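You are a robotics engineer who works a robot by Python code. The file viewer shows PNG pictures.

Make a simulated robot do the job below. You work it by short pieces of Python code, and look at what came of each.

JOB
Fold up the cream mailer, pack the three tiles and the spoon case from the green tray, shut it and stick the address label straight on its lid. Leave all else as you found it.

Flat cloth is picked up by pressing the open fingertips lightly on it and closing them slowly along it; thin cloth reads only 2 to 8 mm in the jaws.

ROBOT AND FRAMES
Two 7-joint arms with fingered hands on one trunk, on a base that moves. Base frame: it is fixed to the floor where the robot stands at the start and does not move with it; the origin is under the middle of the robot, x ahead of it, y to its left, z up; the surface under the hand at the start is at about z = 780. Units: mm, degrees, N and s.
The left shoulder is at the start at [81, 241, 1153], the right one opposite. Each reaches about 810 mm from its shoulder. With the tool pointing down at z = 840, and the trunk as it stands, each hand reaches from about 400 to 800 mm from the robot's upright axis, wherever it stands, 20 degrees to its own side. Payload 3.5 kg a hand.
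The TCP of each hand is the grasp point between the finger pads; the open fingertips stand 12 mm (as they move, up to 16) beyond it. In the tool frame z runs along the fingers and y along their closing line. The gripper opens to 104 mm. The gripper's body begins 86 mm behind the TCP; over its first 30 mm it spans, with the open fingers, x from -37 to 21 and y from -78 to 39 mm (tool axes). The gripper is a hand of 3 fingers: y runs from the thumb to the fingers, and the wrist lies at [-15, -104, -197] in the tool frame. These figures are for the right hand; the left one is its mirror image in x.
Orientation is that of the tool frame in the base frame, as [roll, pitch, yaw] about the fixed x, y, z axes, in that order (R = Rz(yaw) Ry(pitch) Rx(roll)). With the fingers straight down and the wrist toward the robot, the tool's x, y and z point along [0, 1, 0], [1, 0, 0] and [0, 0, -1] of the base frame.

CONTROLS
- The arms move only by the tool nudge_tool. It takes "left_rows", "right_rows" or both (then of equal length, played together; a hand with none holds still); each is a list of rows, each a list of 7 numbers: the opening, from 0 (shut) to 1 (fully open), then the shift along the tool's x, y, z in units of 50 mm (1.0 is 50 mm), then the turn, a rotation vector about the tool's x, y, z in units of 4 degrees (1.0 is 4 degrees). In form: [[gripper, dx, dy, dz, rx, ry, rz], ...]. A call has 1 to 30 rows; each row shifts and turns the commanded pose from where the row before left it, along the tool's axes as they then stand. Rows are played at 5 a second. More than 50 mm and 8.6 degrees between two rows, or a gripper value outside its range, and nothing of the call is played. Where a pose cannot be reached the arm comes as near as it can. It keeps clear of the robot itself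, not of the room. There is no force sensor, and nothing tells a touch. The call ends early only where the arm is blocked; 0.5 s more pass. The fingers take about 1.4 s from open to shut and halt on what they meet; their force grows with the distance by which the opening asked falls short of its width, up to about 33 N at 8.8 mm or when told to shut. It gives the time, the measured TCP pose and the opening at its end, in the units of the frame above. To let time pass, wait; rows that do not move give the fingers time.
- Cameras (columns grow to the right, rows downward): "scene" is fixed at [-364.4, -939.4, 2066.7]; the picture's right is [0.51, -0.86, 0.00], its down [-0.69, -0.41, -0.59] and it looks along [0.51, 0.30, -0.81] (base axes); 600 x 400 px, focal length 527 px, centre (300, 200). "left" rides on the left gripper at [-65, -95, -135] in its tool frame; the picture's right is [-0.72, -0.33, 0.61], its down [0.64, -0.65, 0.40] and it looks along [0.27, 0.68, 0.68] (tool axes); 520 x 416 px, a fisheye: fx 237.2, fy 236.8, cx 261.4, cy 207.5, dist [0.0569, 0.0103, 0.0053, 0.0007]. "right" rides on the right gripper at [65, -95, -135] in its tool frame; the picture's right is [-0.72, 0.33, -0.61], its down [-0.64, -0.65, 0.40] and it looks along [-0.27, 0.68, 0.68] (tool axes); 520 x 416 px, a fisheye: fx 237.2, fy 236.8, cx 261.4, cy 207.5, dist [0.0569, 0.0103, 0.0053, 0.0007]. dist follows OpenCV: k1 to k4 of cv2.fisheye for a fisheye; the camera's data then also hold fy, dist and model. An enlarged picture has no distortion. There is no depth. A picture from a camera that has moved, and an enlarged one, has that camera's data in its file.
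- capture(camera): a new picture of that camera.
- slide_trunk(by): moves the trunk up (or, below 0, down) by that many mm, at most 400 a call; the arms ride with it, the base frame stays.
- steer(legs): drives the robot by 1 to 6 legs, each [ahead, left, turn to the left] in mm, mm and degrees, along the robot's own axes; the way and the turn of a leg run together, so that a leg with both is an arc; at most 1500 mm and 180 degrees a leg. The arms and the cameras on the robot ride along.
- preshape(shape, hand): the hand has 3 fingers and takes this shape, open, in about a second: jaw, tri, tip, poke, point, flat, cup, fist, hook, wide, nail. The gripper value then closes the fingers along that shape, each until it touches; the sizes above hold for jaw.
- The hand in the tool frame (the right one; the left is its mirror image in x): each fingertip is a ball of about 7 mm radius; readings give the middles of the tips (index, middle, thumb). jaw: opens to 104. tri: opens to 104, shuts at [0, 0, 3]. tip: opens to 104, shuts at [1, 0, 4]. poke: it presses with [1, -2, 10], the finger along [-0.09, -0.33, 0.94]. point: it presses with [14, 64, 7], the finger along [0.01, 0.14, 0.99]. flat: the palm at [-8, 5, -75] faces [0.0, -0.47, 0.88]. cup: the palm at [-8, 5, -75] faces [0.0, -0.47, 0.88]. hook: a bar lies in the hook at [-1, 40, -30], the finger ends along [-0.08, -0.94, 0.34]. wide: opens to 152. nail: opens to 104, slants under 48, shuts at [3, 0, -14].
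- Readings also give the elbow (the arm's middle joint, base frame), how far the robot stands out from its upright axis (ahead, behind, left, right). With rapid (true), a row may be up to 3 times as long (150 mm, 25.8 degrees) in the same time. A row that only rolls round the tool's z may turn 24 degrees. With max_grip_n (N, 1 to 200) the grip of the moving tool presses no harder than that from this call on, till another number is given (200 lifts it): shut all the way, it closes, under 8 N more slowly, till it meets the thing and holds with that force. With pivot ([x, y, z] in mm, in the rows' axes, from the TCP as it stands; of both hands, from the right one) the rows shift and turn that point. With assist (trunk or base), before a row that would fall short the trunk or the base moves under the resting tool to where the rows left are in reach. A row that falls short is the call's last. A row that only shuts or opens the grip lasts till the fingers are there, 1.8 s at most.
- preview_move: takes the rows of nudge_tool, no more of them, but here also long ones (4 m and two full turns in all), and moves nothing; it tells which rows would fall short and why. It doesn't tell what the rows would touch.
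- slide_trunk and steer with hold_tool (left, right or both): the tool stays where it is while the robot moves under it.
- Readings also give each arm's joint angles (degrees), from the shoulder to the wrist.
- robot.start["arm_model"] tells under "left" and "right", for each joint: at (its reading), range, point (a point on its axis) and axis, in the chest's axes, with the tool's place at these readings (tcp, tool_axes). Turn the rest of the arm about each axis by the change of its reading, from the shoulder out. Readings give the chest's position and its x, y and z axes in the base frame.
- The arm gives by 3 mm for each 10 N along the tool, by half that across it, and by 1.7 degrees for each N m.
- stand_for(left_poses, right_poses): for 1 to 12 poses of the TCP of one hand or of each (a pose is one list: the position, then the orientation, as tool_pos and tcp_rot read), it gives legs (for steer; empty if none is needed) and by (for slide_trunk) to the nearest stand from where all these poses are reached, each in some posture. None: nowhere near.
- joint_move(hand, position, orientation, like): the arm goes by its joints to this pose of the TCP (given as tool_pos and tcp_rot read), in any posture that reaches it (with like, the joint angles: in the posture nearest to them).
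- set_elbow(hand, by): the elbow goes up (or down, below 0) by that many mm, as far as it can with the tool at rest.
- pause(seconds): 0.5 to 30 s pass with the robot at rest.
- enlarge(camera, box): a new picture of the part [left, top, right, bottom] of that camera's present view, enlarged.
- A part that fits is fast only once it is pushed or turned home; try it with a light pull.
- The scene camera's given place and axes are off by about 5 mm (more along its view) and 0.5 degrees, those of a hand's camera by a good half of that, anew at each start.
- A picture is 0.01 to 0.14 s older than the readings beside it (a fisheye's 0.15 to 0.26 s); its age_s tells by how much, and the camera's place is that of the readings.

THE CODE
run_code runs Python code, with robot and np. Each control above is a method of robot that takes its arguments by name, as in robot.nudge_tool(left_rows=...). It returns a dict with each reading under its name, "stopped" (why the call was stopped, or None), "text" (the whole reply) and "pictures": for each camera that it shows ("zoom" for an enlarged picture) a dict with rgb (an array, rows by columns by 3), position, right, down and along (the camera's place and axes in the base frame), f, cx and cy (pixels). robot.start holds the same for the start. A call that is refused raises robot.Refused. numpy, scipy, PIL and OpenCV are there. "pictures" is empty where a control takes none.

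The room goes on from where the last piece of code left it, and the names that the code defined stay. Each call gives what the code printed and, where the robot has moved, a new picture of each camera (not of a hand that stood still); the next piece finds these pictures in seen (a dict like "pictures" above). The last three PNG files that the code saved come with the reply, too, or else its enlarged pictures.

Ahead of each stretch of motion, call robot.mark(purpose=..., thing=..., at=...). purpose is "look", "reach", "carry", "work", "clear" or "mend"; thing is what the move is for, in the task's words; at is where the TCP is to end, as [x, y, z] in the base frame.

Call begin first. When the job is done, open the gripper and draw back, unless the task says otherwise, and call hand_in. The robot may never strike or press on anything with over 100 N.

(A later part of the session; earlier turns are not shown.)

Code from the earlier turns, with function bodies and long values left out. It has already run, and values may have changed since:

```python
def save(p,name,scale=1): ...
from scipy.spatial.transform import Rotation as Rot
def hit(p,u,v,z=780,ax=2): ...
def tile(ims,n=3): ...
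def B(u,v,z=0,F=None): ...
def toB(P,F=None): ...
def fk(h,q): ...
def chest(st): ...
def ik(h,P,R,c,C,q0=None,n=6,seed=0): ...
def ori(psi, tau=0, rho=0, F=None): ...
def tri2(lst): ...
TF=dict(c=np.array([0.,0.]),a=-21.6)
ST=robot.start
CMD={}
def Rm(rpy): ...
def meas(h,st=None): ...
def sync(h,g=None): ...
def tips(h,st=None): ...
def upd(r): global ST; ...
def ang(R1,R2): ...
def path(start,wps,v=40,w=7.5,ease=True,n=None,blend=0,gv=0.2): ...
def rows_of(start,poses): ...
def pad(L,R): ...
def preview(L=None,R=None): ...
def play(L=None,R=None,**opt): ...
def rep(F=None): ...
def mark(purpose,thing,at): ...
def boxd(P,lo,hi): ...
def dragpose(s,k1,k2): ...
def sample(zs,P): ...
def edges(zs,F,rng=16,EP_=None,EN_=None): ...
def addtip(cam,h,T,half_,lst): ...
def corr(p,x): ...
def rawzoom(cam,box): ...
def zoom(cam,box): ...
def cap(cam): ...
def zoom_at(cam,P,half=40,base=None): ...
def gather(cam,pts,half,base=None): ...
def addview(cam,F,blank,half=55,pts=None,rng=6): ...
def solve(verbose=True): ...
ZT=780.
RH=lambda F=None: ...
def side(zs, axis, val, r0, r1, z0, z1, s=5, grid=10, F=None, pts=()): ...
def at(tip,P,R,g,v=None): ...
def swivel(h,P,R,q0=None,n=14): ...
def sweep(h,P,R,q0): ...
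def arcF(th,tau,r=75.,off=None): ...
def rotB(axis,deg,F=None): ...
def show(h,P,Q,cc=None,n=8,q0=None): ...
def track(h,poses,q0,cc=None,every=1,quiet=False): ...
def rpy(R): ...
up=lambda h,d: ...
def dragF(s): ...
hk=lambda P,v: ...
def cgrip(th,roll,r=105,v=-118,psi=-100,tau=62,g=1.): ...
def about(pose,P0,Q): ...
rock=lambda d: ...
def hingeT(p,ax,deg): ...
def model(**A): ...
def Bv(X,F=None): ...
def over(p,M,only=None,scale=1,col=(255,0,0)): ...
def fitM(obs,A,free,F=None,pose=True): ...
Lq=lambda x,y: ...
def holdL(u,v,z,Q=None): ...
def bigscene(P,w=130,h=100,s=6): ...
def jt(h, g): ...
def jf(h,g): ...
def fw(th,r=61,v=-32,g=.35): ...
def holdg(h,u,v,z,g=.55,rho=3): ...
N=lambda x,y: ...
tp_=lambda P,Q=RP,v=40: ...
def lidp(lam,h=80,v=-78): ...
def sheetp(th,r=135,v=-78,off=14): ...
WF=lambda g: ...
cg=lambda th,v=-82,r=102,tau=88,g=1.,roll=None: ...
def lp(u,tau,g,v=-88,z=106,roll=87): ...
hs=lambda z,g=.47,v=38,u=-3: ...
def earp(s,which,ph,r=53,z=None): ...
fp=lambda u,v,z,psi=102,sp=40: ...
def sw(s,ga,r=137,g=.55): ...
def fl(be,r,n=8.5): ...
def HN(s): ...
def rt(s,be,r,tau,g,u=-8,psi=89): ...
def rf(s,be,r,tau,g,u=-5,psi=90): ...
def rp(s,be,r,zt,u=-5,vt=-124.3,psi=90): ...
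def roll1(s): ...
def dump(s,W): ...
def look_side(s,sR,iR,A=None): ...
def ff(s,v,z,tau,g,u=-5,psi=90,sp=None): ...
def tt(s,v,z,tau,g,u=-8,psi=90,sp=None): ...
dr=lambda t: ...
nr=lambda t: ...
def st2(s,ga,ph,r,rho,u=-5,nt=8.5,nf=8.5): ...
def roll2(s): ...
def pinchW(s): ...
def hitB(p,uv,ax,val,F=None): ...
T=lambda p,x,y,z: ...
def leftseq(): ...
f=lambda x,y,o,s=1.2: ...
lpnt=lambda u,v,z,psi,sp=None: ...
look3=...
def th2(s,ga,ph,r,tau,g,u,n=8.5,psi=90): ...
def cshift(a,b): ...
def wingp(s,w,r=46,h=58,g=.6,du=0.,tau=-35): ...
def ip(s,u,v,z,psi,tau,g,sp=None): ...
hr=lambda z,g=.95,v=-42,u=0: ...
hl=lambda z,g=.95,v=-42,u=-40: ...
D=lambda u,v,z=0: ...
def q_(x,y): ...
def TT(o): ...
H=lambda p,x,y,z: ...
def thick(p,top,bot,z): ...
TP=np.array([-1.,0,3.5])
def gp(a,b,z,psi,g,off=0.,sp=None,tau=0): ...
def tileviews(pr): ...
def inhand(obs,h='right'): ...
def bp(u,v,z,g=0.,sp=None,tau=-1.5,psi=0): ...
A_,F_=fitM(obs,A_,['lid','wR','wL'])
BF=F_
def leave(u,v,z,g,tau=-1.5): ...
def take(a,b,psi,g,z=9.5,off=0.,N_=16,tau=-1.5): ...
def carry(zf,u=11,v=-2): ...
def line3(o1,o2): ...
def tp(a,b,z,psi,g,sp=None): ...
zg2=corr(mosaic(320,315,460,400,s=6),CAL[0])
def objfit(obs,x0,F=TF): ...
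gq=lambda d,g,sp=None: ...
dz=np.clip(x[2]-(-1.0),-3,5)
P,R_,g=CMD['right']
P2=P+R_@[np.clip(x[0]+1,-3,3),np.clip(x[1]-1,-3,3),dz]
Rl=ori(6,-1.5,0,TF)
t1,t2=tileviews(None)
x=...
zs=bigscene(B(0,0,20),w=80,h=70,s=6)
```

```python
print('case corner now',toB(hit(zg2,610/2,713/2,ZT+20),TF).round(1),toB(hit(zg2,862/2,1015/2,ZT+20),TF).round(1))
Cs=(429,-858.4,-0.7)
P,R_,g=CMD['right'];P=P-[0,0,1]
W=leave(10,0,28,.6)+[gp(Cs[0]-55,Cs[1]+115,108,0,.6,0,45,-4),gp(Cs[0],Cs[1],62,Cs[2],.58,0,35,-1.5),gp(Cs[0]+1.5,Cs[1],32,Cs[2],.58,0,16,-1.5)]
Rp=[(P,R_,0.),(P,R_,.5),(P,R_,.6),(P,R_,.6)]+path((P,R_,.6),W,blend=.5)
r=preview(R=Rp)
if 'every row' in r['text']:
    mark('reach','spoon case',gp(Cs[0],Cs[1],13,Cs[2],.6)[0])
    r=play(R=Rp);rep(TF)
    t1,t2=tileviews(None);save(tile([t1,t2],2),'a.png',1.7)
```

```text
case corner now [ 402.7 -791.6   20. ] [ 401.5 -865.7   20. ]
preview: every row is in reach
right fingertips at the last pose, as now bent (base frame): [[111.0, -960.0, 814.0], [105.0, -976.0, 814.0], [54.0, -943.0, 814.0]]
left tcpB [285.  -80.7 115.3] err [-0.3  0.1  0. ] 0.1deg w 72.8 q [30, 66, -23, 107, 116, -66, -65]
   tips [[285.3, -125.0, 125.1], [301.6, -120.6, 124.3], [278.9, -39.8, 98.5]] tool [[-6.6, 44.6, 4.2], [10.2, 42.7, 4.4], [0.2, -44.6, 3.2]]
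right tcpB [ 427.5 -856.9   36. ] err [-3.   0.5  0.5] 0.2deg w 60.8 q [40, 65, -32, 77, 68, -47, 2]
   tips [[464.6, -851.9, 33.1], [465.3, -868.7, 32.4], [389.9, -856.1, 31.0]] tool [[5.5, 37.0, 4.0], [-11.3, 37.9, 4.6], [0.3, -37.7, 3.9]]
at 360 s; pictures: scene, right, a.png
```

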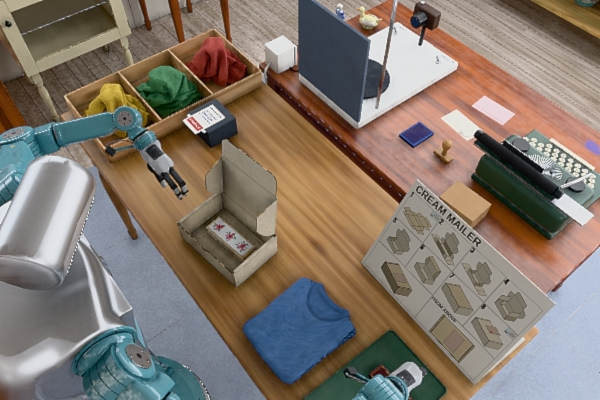

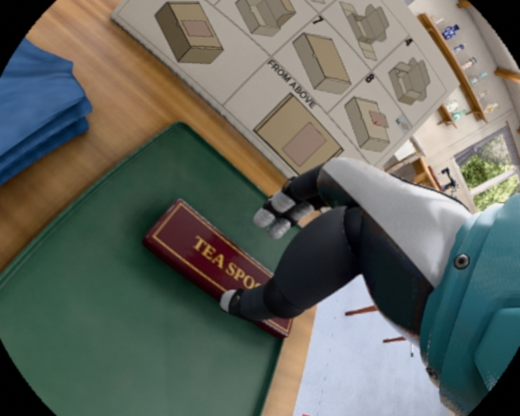

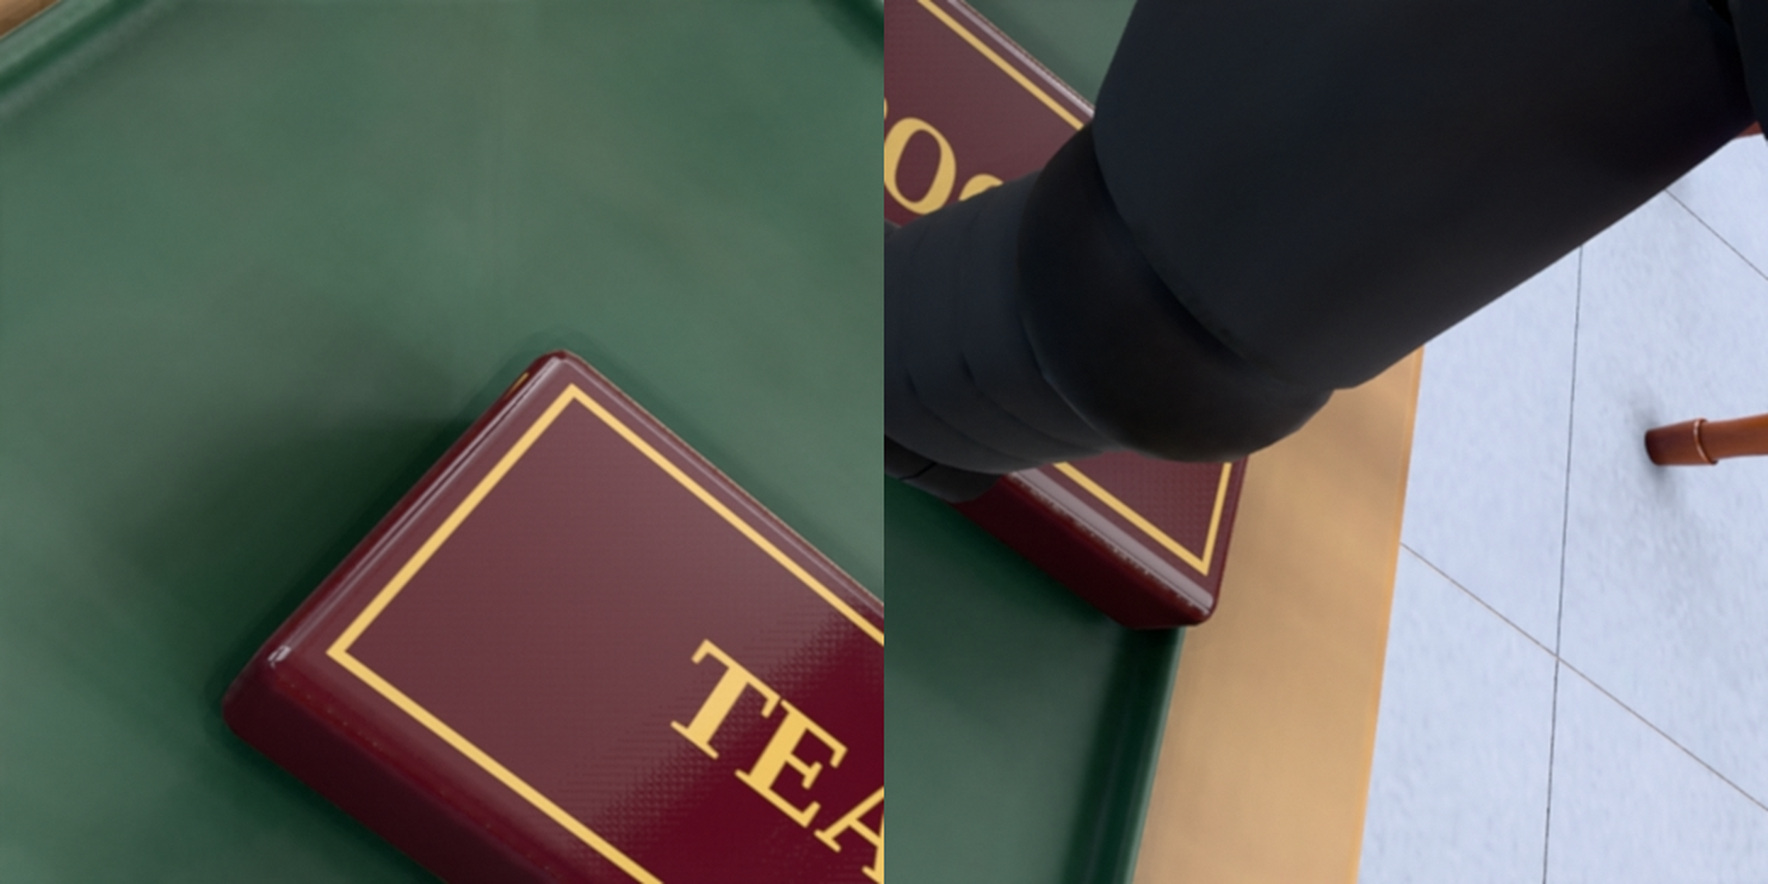

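```python
c_=[H(t1,326,653,20),H(t1,572,383,20),H(t2,1206,575,20)];print(c_)
dl=c_[2]-c_[0];psi=np.degrees(np.arctan2(dl[0],-dl[1]));cen=(c_[1]+c_[2])/2;print(cen,psi)
pr=cap('right');print('tray corner',toB(hit(pr,181,122,ZT+6),TF).round(1))
a=gp(cen[0]+3,cen[1]-.5,22,psi,.55,0,10,-1)
b=gp(cen[0]+3,cen[1]-.5,12,psi,.53,0,6,-1)
r=play(R=path(CMD['right'],[a,b],ease=False)+[b[:3],(b[0],b[1],0.)],max_grip_n=18);rep(TF)
mark('carry','spoon case',B(9,0,45))
r=play(R=path(CMD['right'],[(b[0]+[0,0,8],b[1],0.,6),(b[0]+[0,0,45],b[1],0.,20)],ease=False));rep(TF)
t1,t2=tileviews(None);save(tile([t1,t2],2),'a.png',1.7)
```

```text
[array([ 402. , -790.5,   20. ]), array([ 438.1, -791.3,   20. ]), array([ 399.3, -922.2,   20. ])]
[ 418.7  -856.75   20.  ] -1.1744642144639306
tray corner [ 525.  -736.5    6. ]
left tcpB [285.  -80.7 115.3] err [-0.3  0.1  0. ] 0.1deg w 72.8 q [30, 66, -23, 107, 116, -66, -65]
   tips [[285.3, -125.0, 125.1], [301.6, -120.6, 124.3], [278.9, -39.8, 98.5]] tool [[-6.6, 44.6, 4.2], [10.2, 42.7, 4.4], [0.2, -44.6, 3.2]]
right tcpB [ 419.7 -856.6   16.5] err [-2.  -0.3  1. ] 0.0deg w 40.0 q [38, 66, -34, 77, 67, -44, 4]
   tips [[445.9, -851.1, 12.6], [446.9, -868.4, 12.8], [391.0, -855.9, 11.9]] tool [[6.0, 26.0, 4.4], [-11.3, 27.4, 4.2], [0.1, -28.8, 4.1]]
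left tcpB [285.  -80.7 115.2] err [-0.3  0.1 -0.1] 0.1deg w 72.8 q [30, 66, -23, 107, 116, -66, -65]
   tips [[285.3, -125.0, 125.0], [301.6, -120.6, 124.2], [278.9, -39.8, 98.4]] tool [[-6.6, 44.6, 4.2], [10.2, 42.7, 4.4], [0.2, -44.6, 3.2]]
right tcpB [ 418.4 -855.    62.3] err [-3.2  1.2  1.8] 0.2deg w 38.3 q [40, 70, -32, 82, 69, -49, 6]
   tips [[444.6, -849.9, 58.2], [444.1, -866.9, 59.0], [390.8, -854.8, 58.5]] tool [[5.7, 26.0, 4.6], [-11.3, 25.9, 3.8], [-0.5, -27.7, 3.3]]
at 364 s; pictures: scene, right, a.png
```

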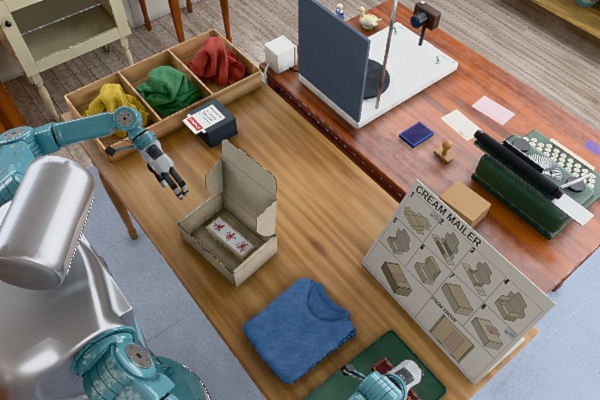

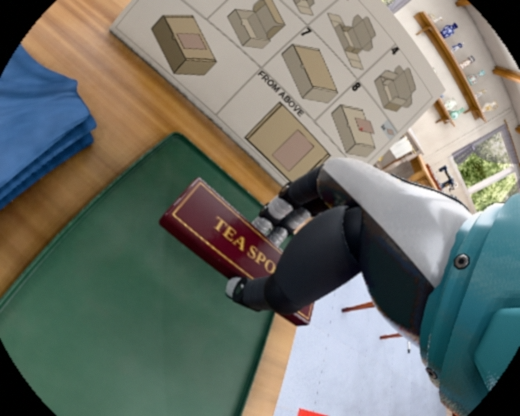

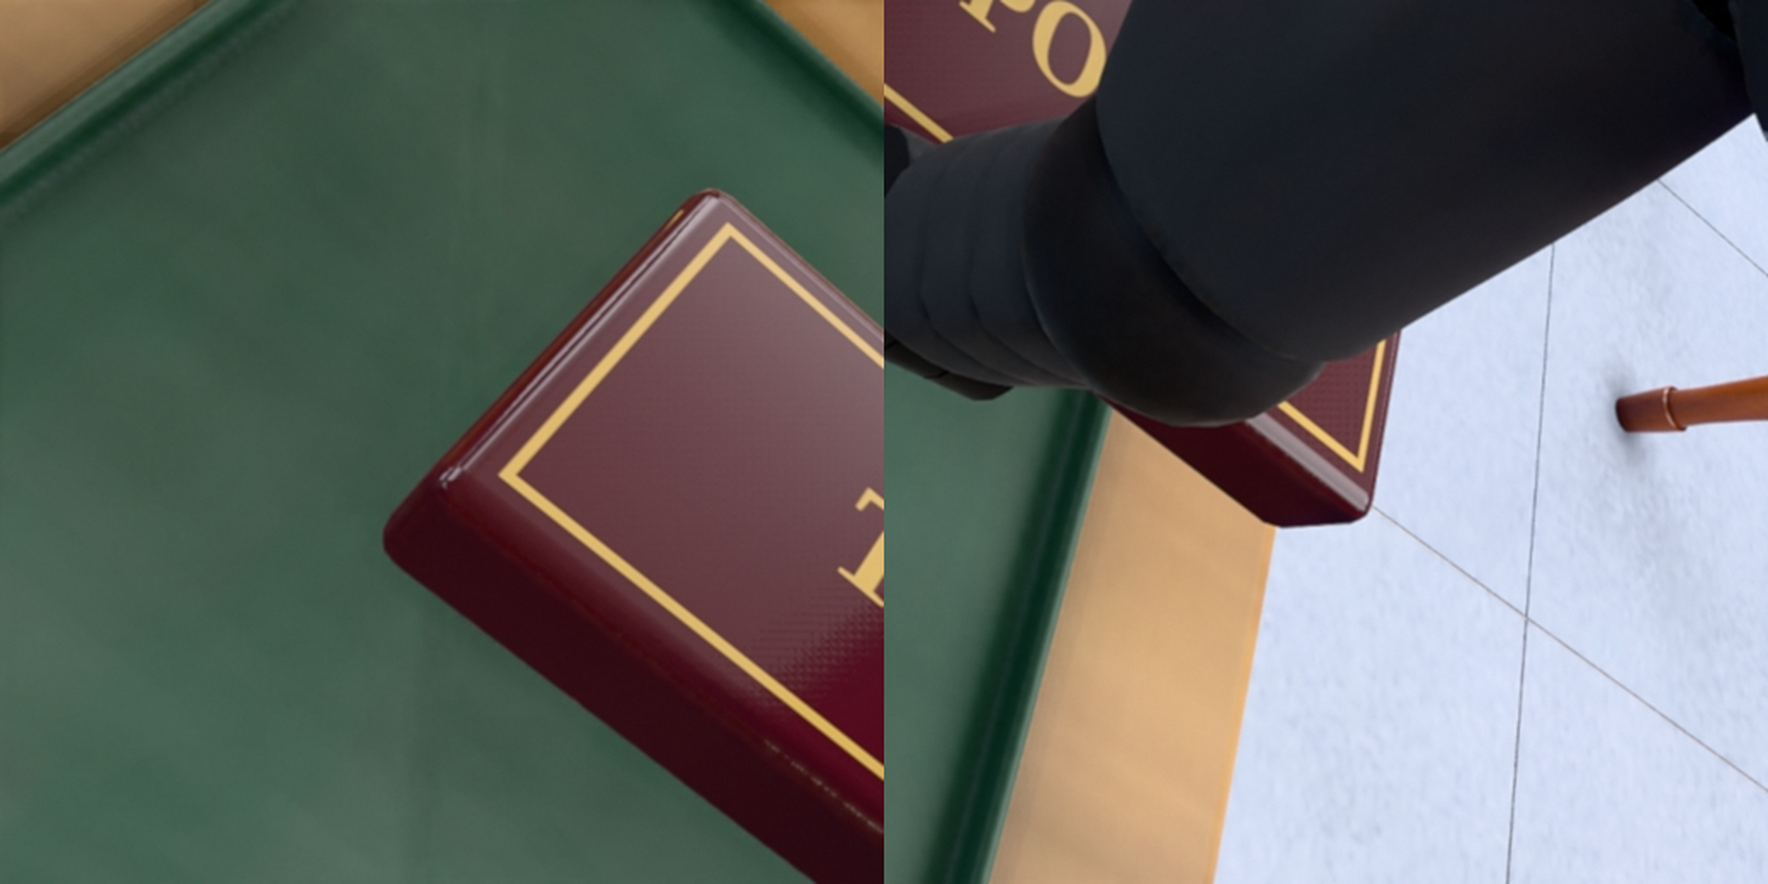

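```python
x=inhand([(t1,(66,-18,0),q_(499,474)),(t1,(66,18,0),q_(728,222)),(t2,(-66,-18,0),q_(1363,472))])
if x[2]<0 and np.abs(x[3:]).max()<6:
    u,v,zf=10.5-x[1],-1-x[0],43.5
    W=[(B(370,-760,118,TF),ori(2,-5,0,TF),0.,36),bp(-60,-270,126,0,45,-9),bp(-58,-110,124,0,42,-9),bp(-48,-25,120,0,32,-8),bp(-6,v,106,0,26,-3),bp(u,v,82,0,24),bp(u,v,zf+11,0,18)]
    Rp=path(CMD['right'],W,blend=.6);Rp+=path(Rp[-1],[bp(u,v,zf,0,4)],ease=False)
    r=preview(R=Rp)
    if 'every row' in r['text']:
        mark('carry','spoon case',Rp[-1][0]);r=play(R=Rp);rep(BF);look3((0,0,40))
```

```text
top centre in tool [-1.8  1.9 -4. ] rot [1.3 0.2 0.5] res 0.0
preview: every row is in reach
right fingertips at the last pose, as now bent (base frame): [[255.0, -373.0, 822.0], [252.0, -389.0, 822.0], [202.0, -366.0, 821.0]]
left tcpB [-29.1 189.5 115.4] err [-0.5  0.1  0.1] 0.1deg w 72.8 q [30, 66, -23, 107, 116, -66, -65]
   tips [[-35.4, 145.8, 125.2], [-18.7, 147.6, 124.4], [-29.1, 230.9, 98.6]] tool [[-6.6, 44.6, 4.2], [10.2, 42.7, 4.4], [0.2, -44.6, 3.2]]
right tcpB [ 8.   0.6 45. ] err [-0.5 -0.2  1.5] 0.1deg w 37.1 q [56, 0, -69, 95, 9, -93, 63]
   tips [[32.5, 6.1, 41.4], [34.0, -10.7, 41.9], [-19.6, 0.1, 41.0]] tool [[5.5, 24.4, 4.2], [-11.3, 25.9, 3.8], [-0.5, -27.7, 3.3]]
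at 369 s; pictures: scene, right, a.png, b.png
```

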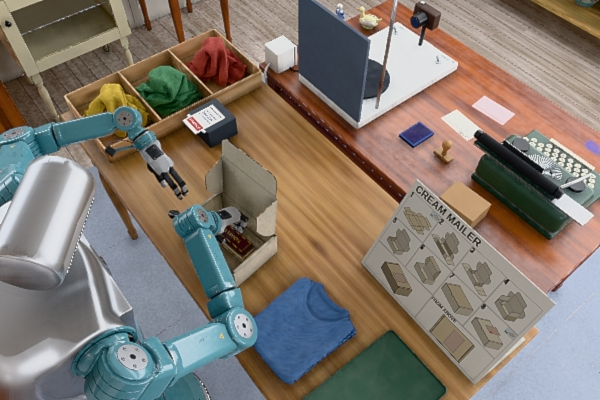

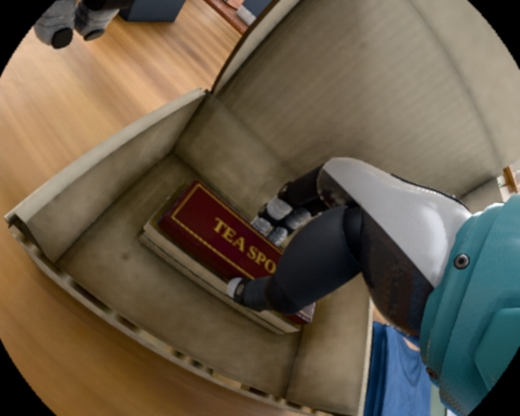

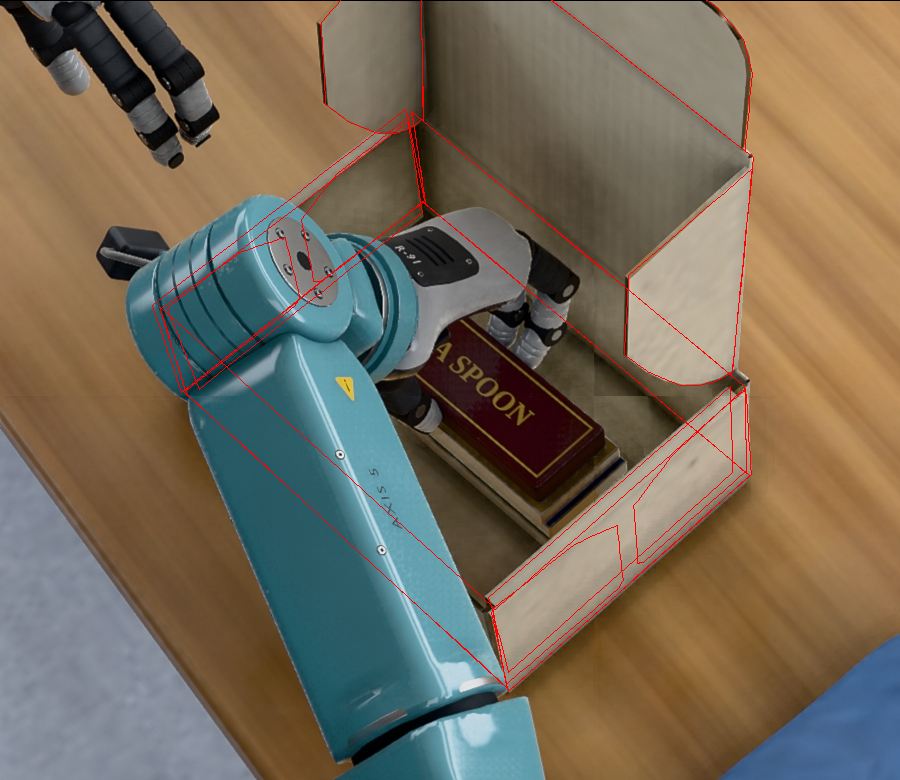

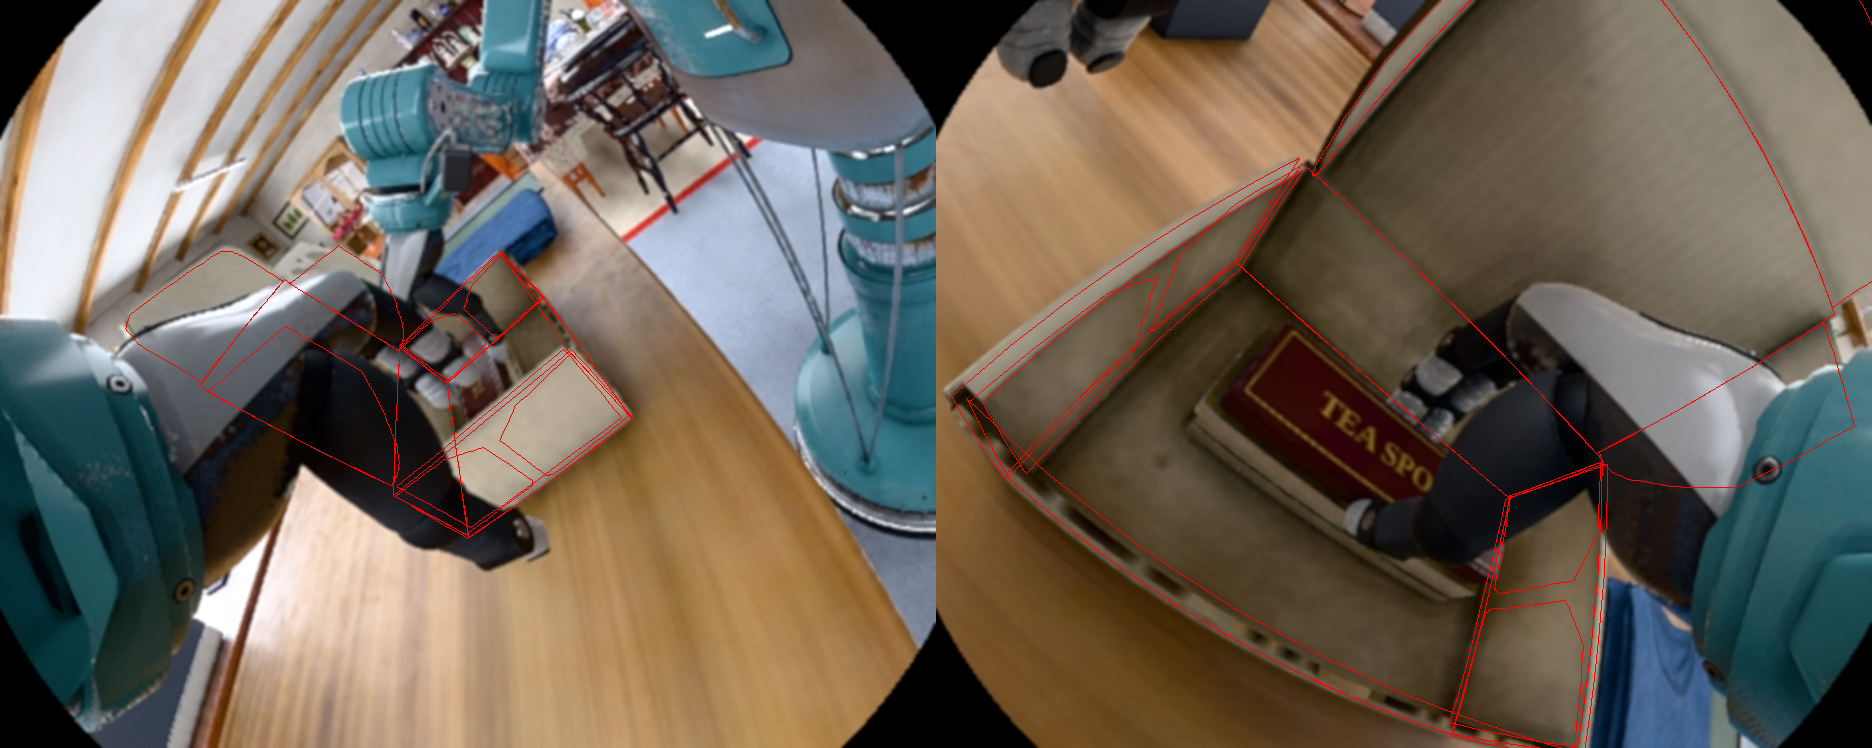

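```python
HG=np.array([79.6,77.])
dd=lambda a:np.array([-np.sin(np.radians(a)),np.cos(np.radians(a))]);nn=lambda a:np.array([np.cos(np.radians(a)),np.sin(np.radians(a))])
def tk(la,th,tau,r=52,g=0.,v=-8,sp=None):
    Q=HG+149*dd(la)+r*dd(la+th);return at(TP,B(Q[0],v,Q[1]),ori(0,tau),g,sp)
def hp(u,z,tau,g,v=-8,sp=None): return at(TP,B(u,v,z),ori(0,tau),g,sp)
P,R_,g=CMD['right']
W=[(P+[0,0,16],R_,.55,14),hp(6,130,-6,.5,-3,36),hp(22,240,-20,.45,-8,42),hp(68,304,-28,.45,-8,36),hp(102,303,-27,.42,-8,24),tk(-8,0,-25,52,.3,sp=14)]
fold=[tk(*a) for a in ((-2,6,-34),(0,18,-44),(-1,34,-54),(-4,52,-63),(-8,72,-70),(-11,92,-75),(-13,110,-78),(-15,128,-79))]
Rp=[(P,R_,.45),(P,R_,.55),(P,R_,.55)]+path((P,R_,.55),W,blend=.5)
track('right',Rp+fold,ST['right_joint angles'],every=2)
r=preview(R=Rp+fold)
```

```text
0 [56, 0, -69, 95, 9, -93, 63] 0.0 [ 171. -554.  170.]
2 [56, 0, -69, 95, 9, -93, 63] 0.0 [ 171. -554.  170.]
4 [57, 0, -67, 97, 10, -96, 63] 0.0 [ 177. -552.  177.]
6 [62, -1, -65, 104, 11, -104, 62] 0.0 [ 193. -548.  199.]
8 [69, -2, -63, 110, 8, -109, 61] 0.0 [ 213. -544.  231.]
10 [76, -3, -60, 108, 7, -106, 59] 0.0 [ 228. -540.  266.]
12 [80, -4, -58, 99, 7, -99, 56] 0.0 [ 234. -536.  286.]
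14 [79, -3, -59, 95, 8, -96, 56] 0.0 [ 232. -536.  279.]
16 [75, 0, -64, 106, -2, -97, 61] 0.0 [ 226. -552.  257.]
18 [70, 5, -79, 115, -27, -94, 72] 0.0 [ 213. -578.  227.]
20 [67, 7, -91, 108, -49, -90, 85] 0.0 [ 203. -590.  210.]
22 [65, 7, -97, 98, -61, -90, 96] 0.0 [ 194. -586.  197.]
23 [64, 6, -98, 93, -63, -89, 100] 0.0 [ 192. -581.  193.]
preview: every row is in reach
right fingertips at the last pose, as now bent (base frame): [[294.0, -389.0, 1007.0], [290.0, -406.0, 1008.0], [282.0, -392.0, 955.0]]
at 369 s; pictures: scene
```

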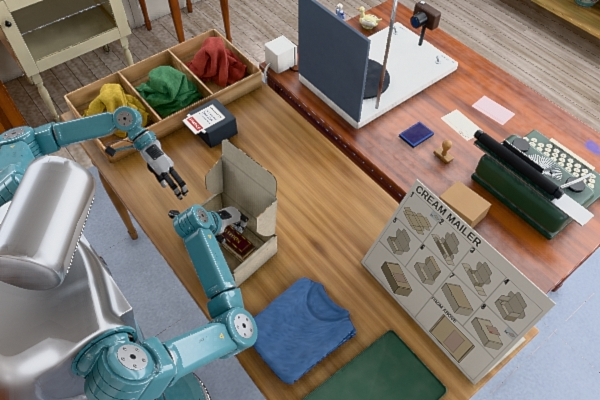

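```python
import inspect
print(A_,HG,len(Rp))
look3(B(60,0,120))
```

```text
{'front': 91, 'back': 88, 'lid': -6.0, 'efR': 89, 'ebR': 89, 'sR': 90, 'iR': 180, 'efL': 90, 'ebL': 90, 'wL': 97.4, 'wR': 95.2, 'sL': 90, 'iL': 180} [79.6 77. ] 16
at 369 s; pictures: a.png, b.png
```

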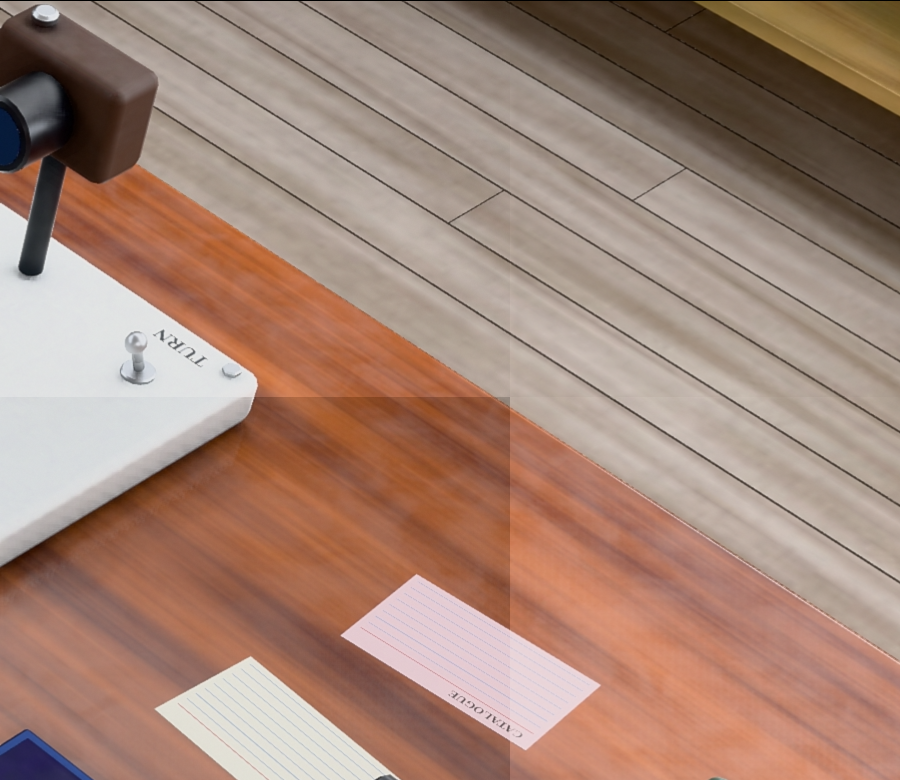

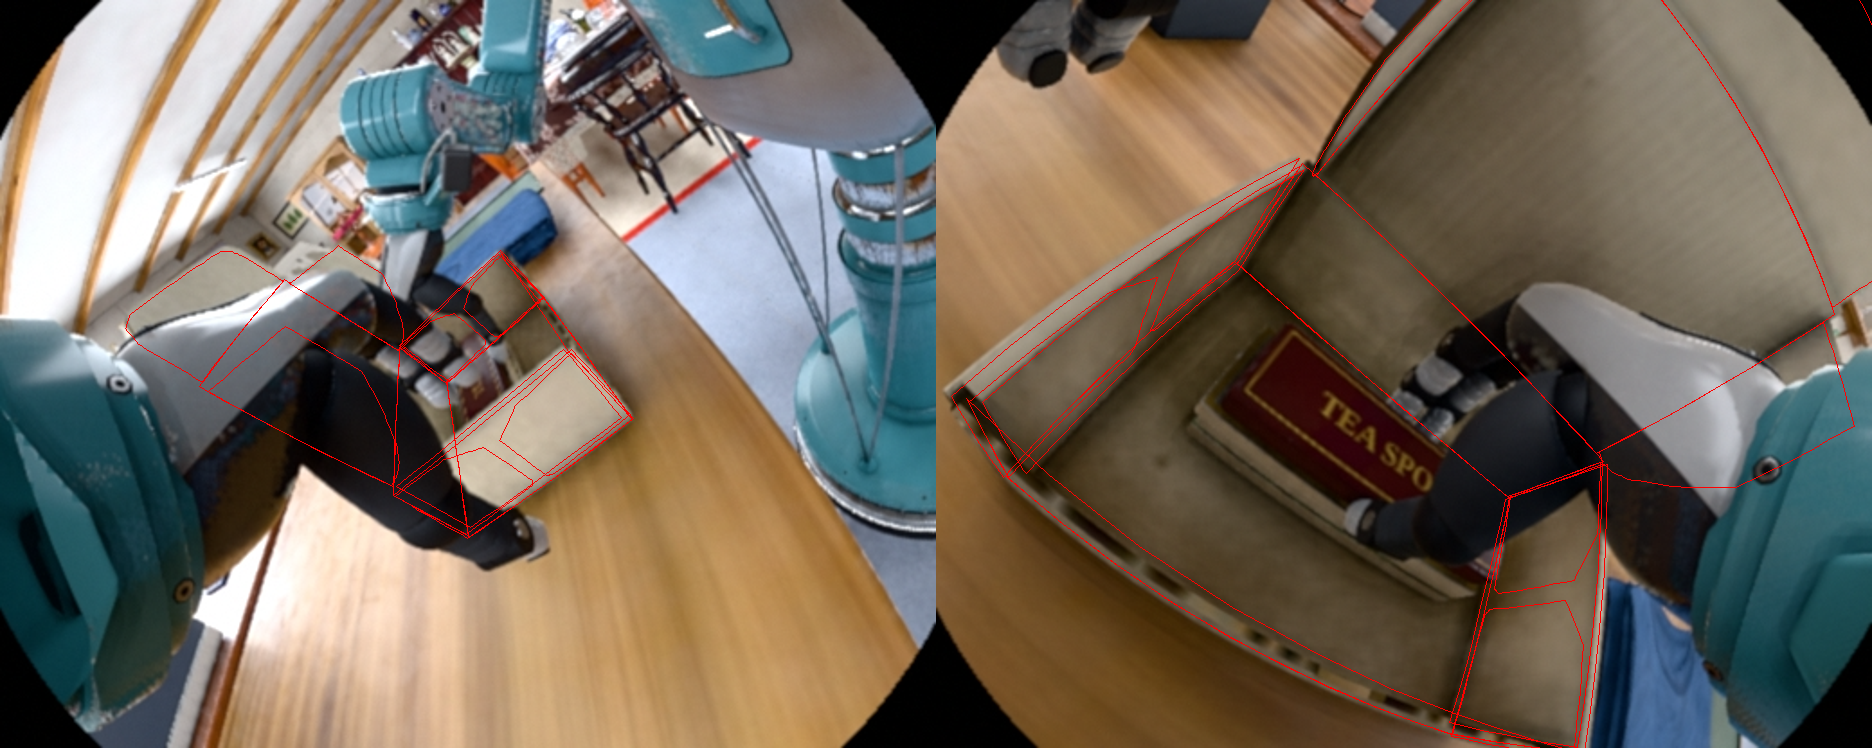

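```python
for p in Rp: print(toB(p[0]).round(0),round(p[2],2),Rot.from_matrix(ori(0,0).T@p[1]).as_rotvec(degrees=True).round(0))
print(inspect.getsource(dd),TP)
rep()
look3((60,0,140))
```

```text
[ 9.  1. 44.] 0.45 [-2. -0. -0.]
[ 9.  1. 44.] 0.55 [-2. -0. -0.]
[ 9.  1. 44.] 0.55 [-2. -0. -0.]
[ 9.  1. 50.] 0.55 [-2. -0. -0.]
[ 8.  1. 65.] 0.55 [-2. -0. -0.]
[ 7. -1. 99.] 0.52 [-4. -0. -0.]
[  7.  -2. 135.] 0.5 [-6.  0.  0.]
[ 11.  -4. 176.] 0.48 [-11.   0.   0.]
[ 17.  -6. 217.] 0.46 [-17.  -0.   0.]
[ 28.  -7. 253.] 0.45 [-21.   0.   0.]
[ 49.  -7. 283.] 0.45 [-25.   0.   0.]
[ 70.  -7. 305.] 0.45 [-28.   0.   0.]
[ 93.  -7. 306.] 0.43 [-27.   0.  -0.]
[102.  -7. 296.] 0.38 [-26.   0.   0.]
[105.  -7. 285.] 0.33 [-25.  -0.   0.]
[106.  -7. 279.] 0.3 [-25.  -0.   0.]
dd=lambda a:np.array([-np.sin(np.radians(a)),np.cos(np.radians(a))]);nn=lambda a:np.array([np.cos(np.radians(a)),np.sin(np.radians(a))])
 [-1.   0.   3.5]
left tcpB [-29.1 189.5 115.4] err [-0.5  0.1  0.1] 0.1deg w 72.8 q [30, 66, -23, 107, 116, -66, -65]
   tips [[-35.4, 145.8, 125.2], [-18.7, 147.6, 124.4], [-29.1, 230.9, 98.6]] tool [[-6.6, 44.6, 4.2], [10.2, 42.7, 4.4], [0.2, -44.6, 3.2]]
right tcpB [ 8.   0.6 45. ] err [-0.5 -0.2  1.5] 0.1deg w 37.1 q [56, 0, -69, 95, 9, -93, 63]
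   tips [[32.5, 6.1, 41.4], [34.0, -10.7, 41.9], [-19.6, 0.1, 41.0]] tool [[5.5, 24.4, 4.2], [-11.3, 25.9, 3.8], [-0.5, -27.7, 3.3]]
at 369 s; pictures: a.png, b.png
```

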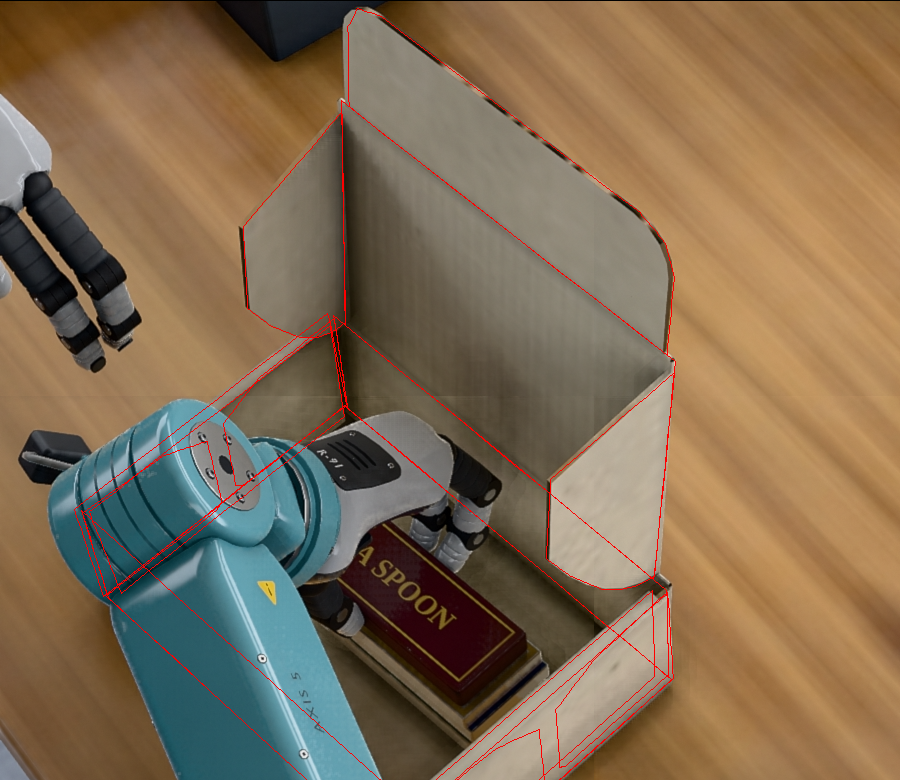

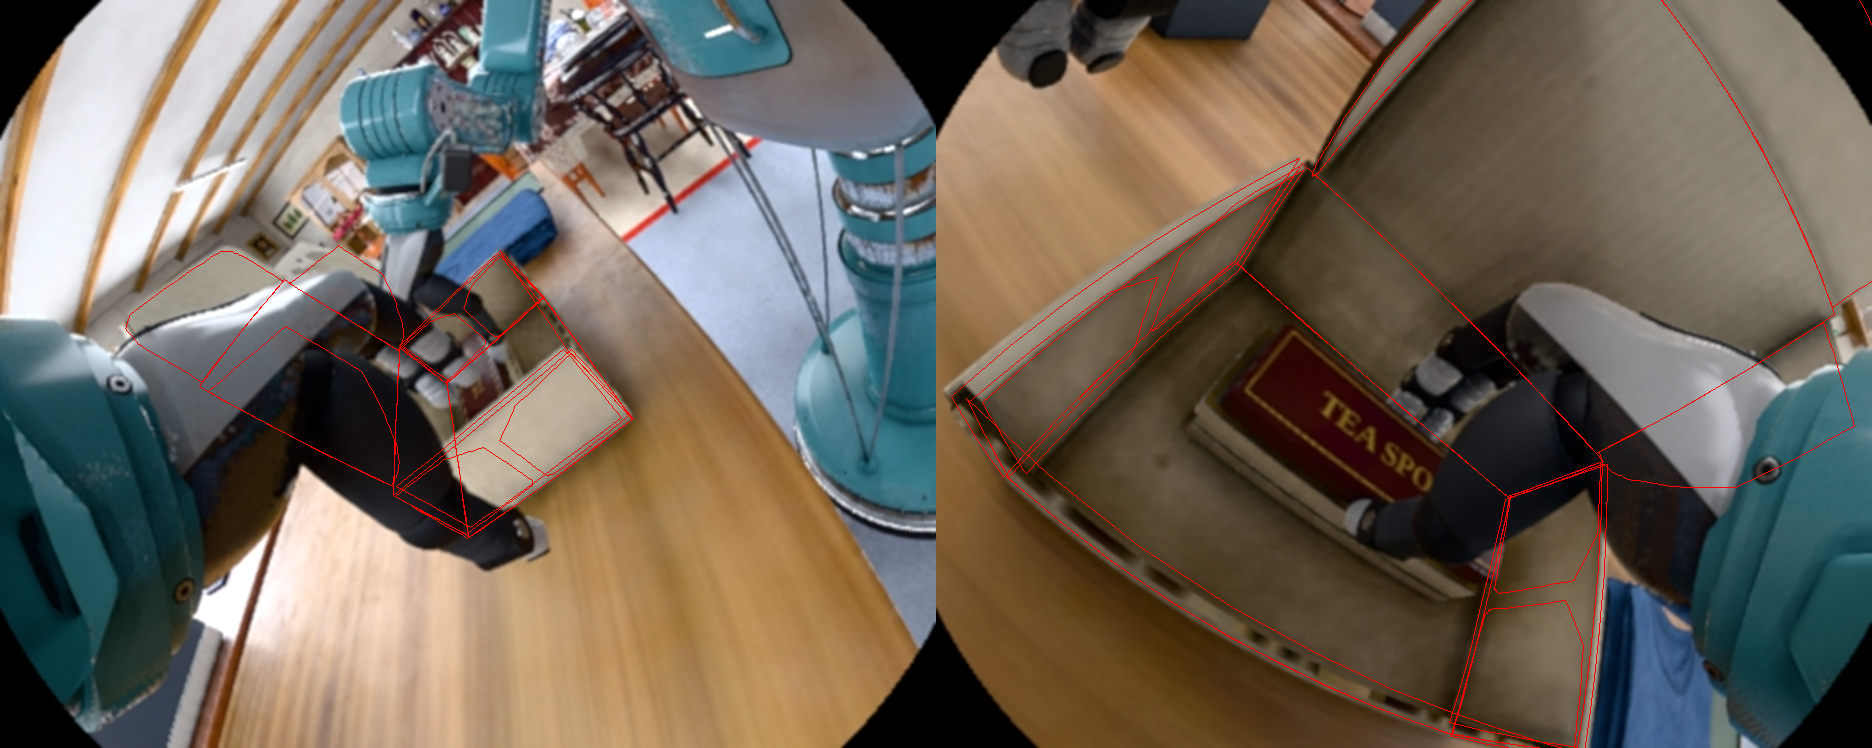

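```python
mark('reach','mailer tuck flap',Rp[-1][0])
r=play(R=Rp)
rep()
look3((60,0,170))
```

```text
left tcpB [-29.  189.4 115.3] err [-0.3  0.   0. ] 0.1deg w 72.8 q [30, 66, -23, 107, 116, -66, -65]
   tips [[-35.3, 145.7, 125.1], [-18.5, 147.5, 124.3], [-29.0, 230.9, 98.5]] tool [[-6.6, 44.6, 4.2], [10.2, 42.7, 4.4], [0.2, -44.6, 3.2]]
right tcpB [104.1  -8.4 280.3] err [-2.  -1.4  1.1] 0.5deg w 32.1 q [83, -1, -64, 95, 13, -94, 62]
   tips [[125.3, -2.9, 286.3], [127.4, -19.6, 287.9], [85.2, -8.6, 268.0]] tool [[5.7, 21.7, 3.6], [-11.0, 24.4, 3.1], [-0.3, -22.4, 3.1]]
at 374 s; pictures: scene, right, a.png, b.png
```

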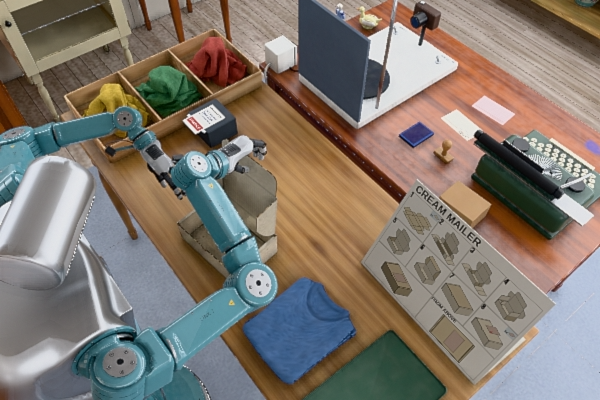

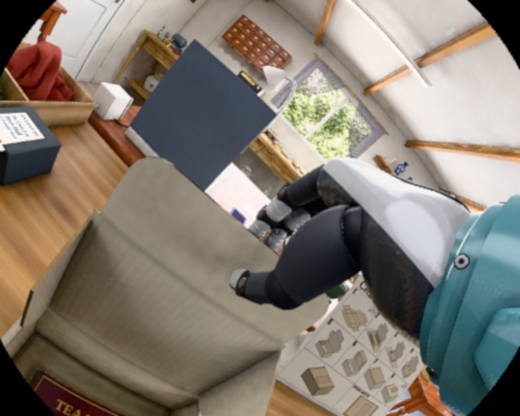

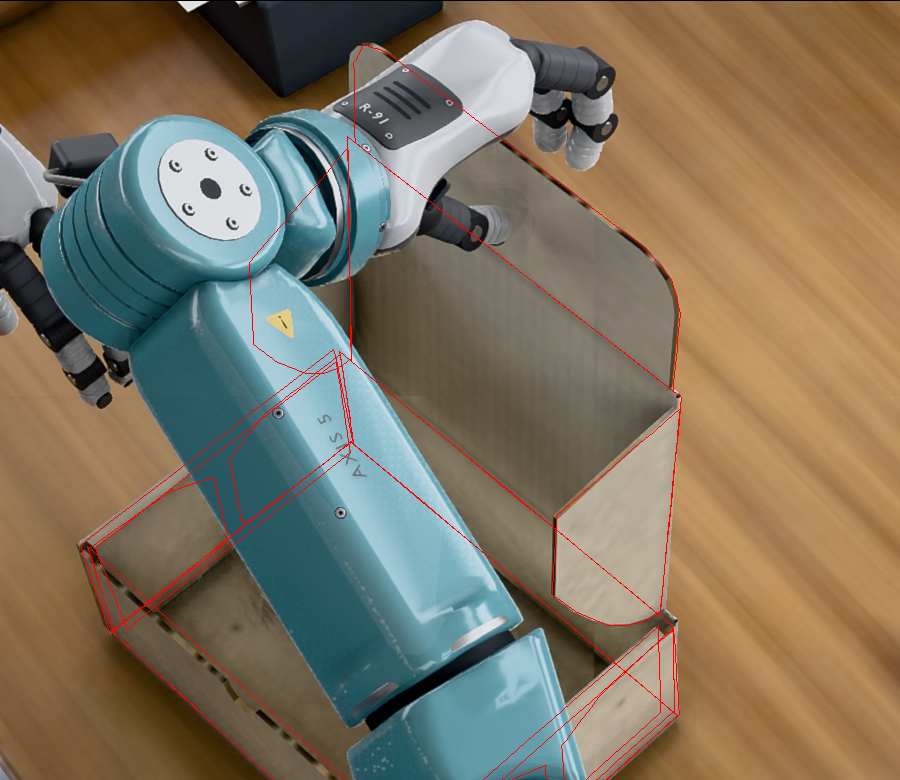

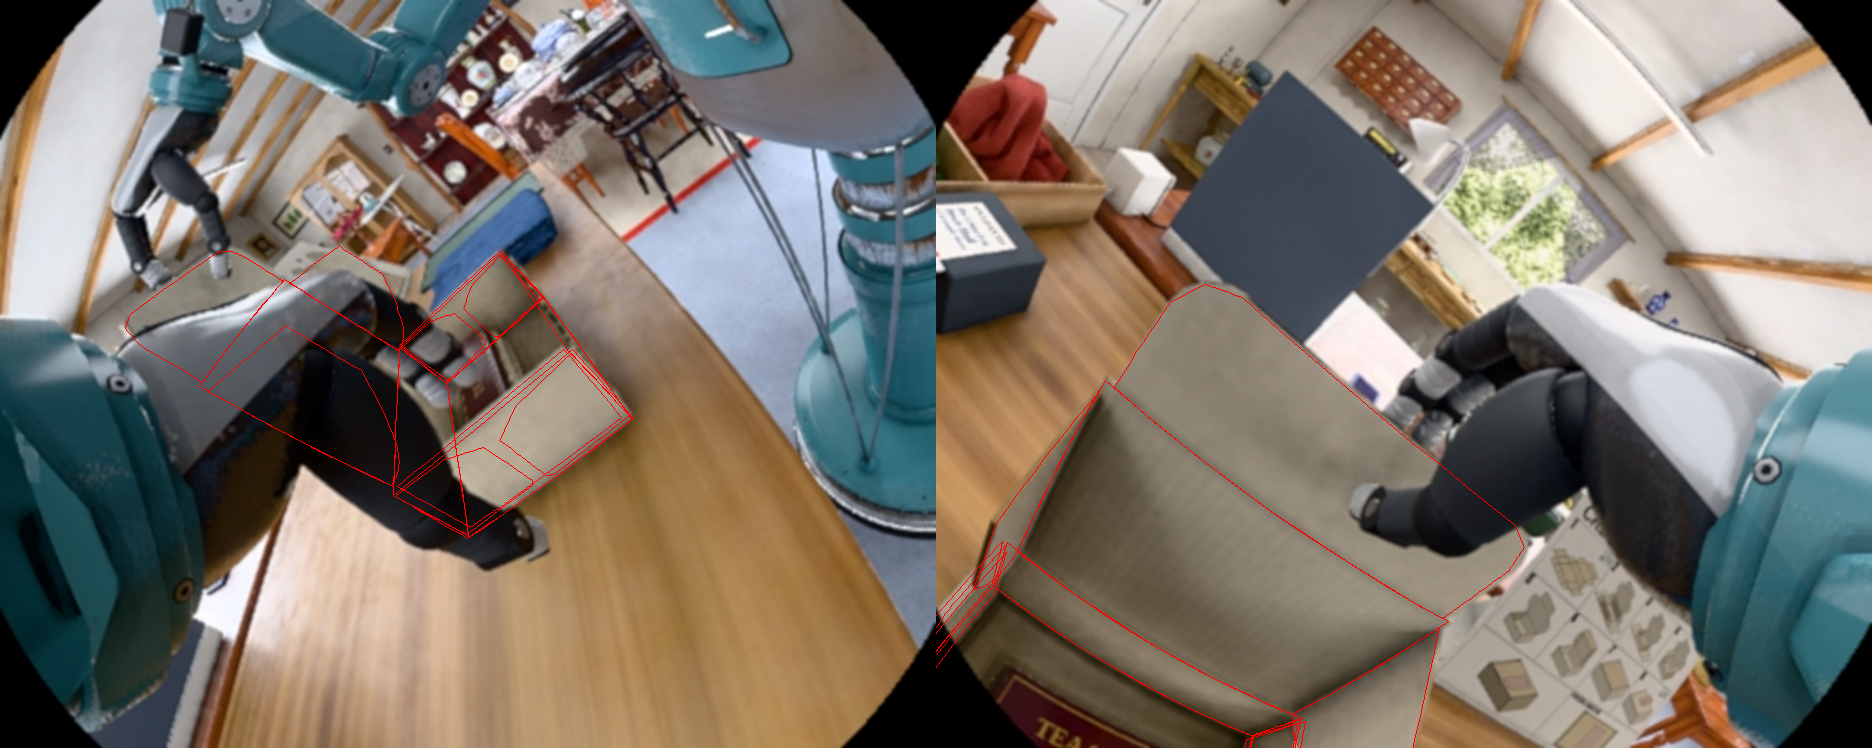

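```python
fold=[tk(la,th,tau) for la,th,tau in [(-2,6,-34),(0,18,-44),(-1,34,-54),(-4,52,-63),(-8,72,-70),(-11,92,-75),(-13,110,-78),(-15,128,-79)]]
s0=(CMD['right'][0],CMD['right'][1],0.)
Rf=[s0]+path(s0,fold[:4],v=14,w=6)
print(len(Rf))
mark('work','mailer tuck flap',fold[3][0])
r=play(R=Rf,max_grip_n=200)
rep()
A_.update(lid=-2,tuck=52)
look3((60,0,170))
```

```text
10
left tcpB [-29.4 189.2 115.5] err [-0.8 -0.2  0.2] 0.1deg w 72.8 q [30, 66, -23, 107, 116, -66, -65]
   tips [[-35.8, 145.5, 125.3], [-19.0, 147.3, 124.5], [-29.5, 230.7, 98.7]] tool [[-6.6, 44.6, 4.2], [10.2, 42.7, 4.4], [0.2, -44.6, 3.2]]
right tcpB [ 44.9  -8.5 265.5] err [-3.3 -1.5  3.5] 0.5deg w 0.0 q [75, 7, -91, 113, -35, -96, 83]
   tips [[50.0, -3.1, 267.0], [50.2, -16.9, 269.1], [43.3, -8.8, 257.9]] tool [[5.4, 3.6, 3.9], [-8.4, 5.6, 3.1], [-0.3, -7.5, 2.0]]
at 377 s; pictures: scene, right, a.png, b.png
```

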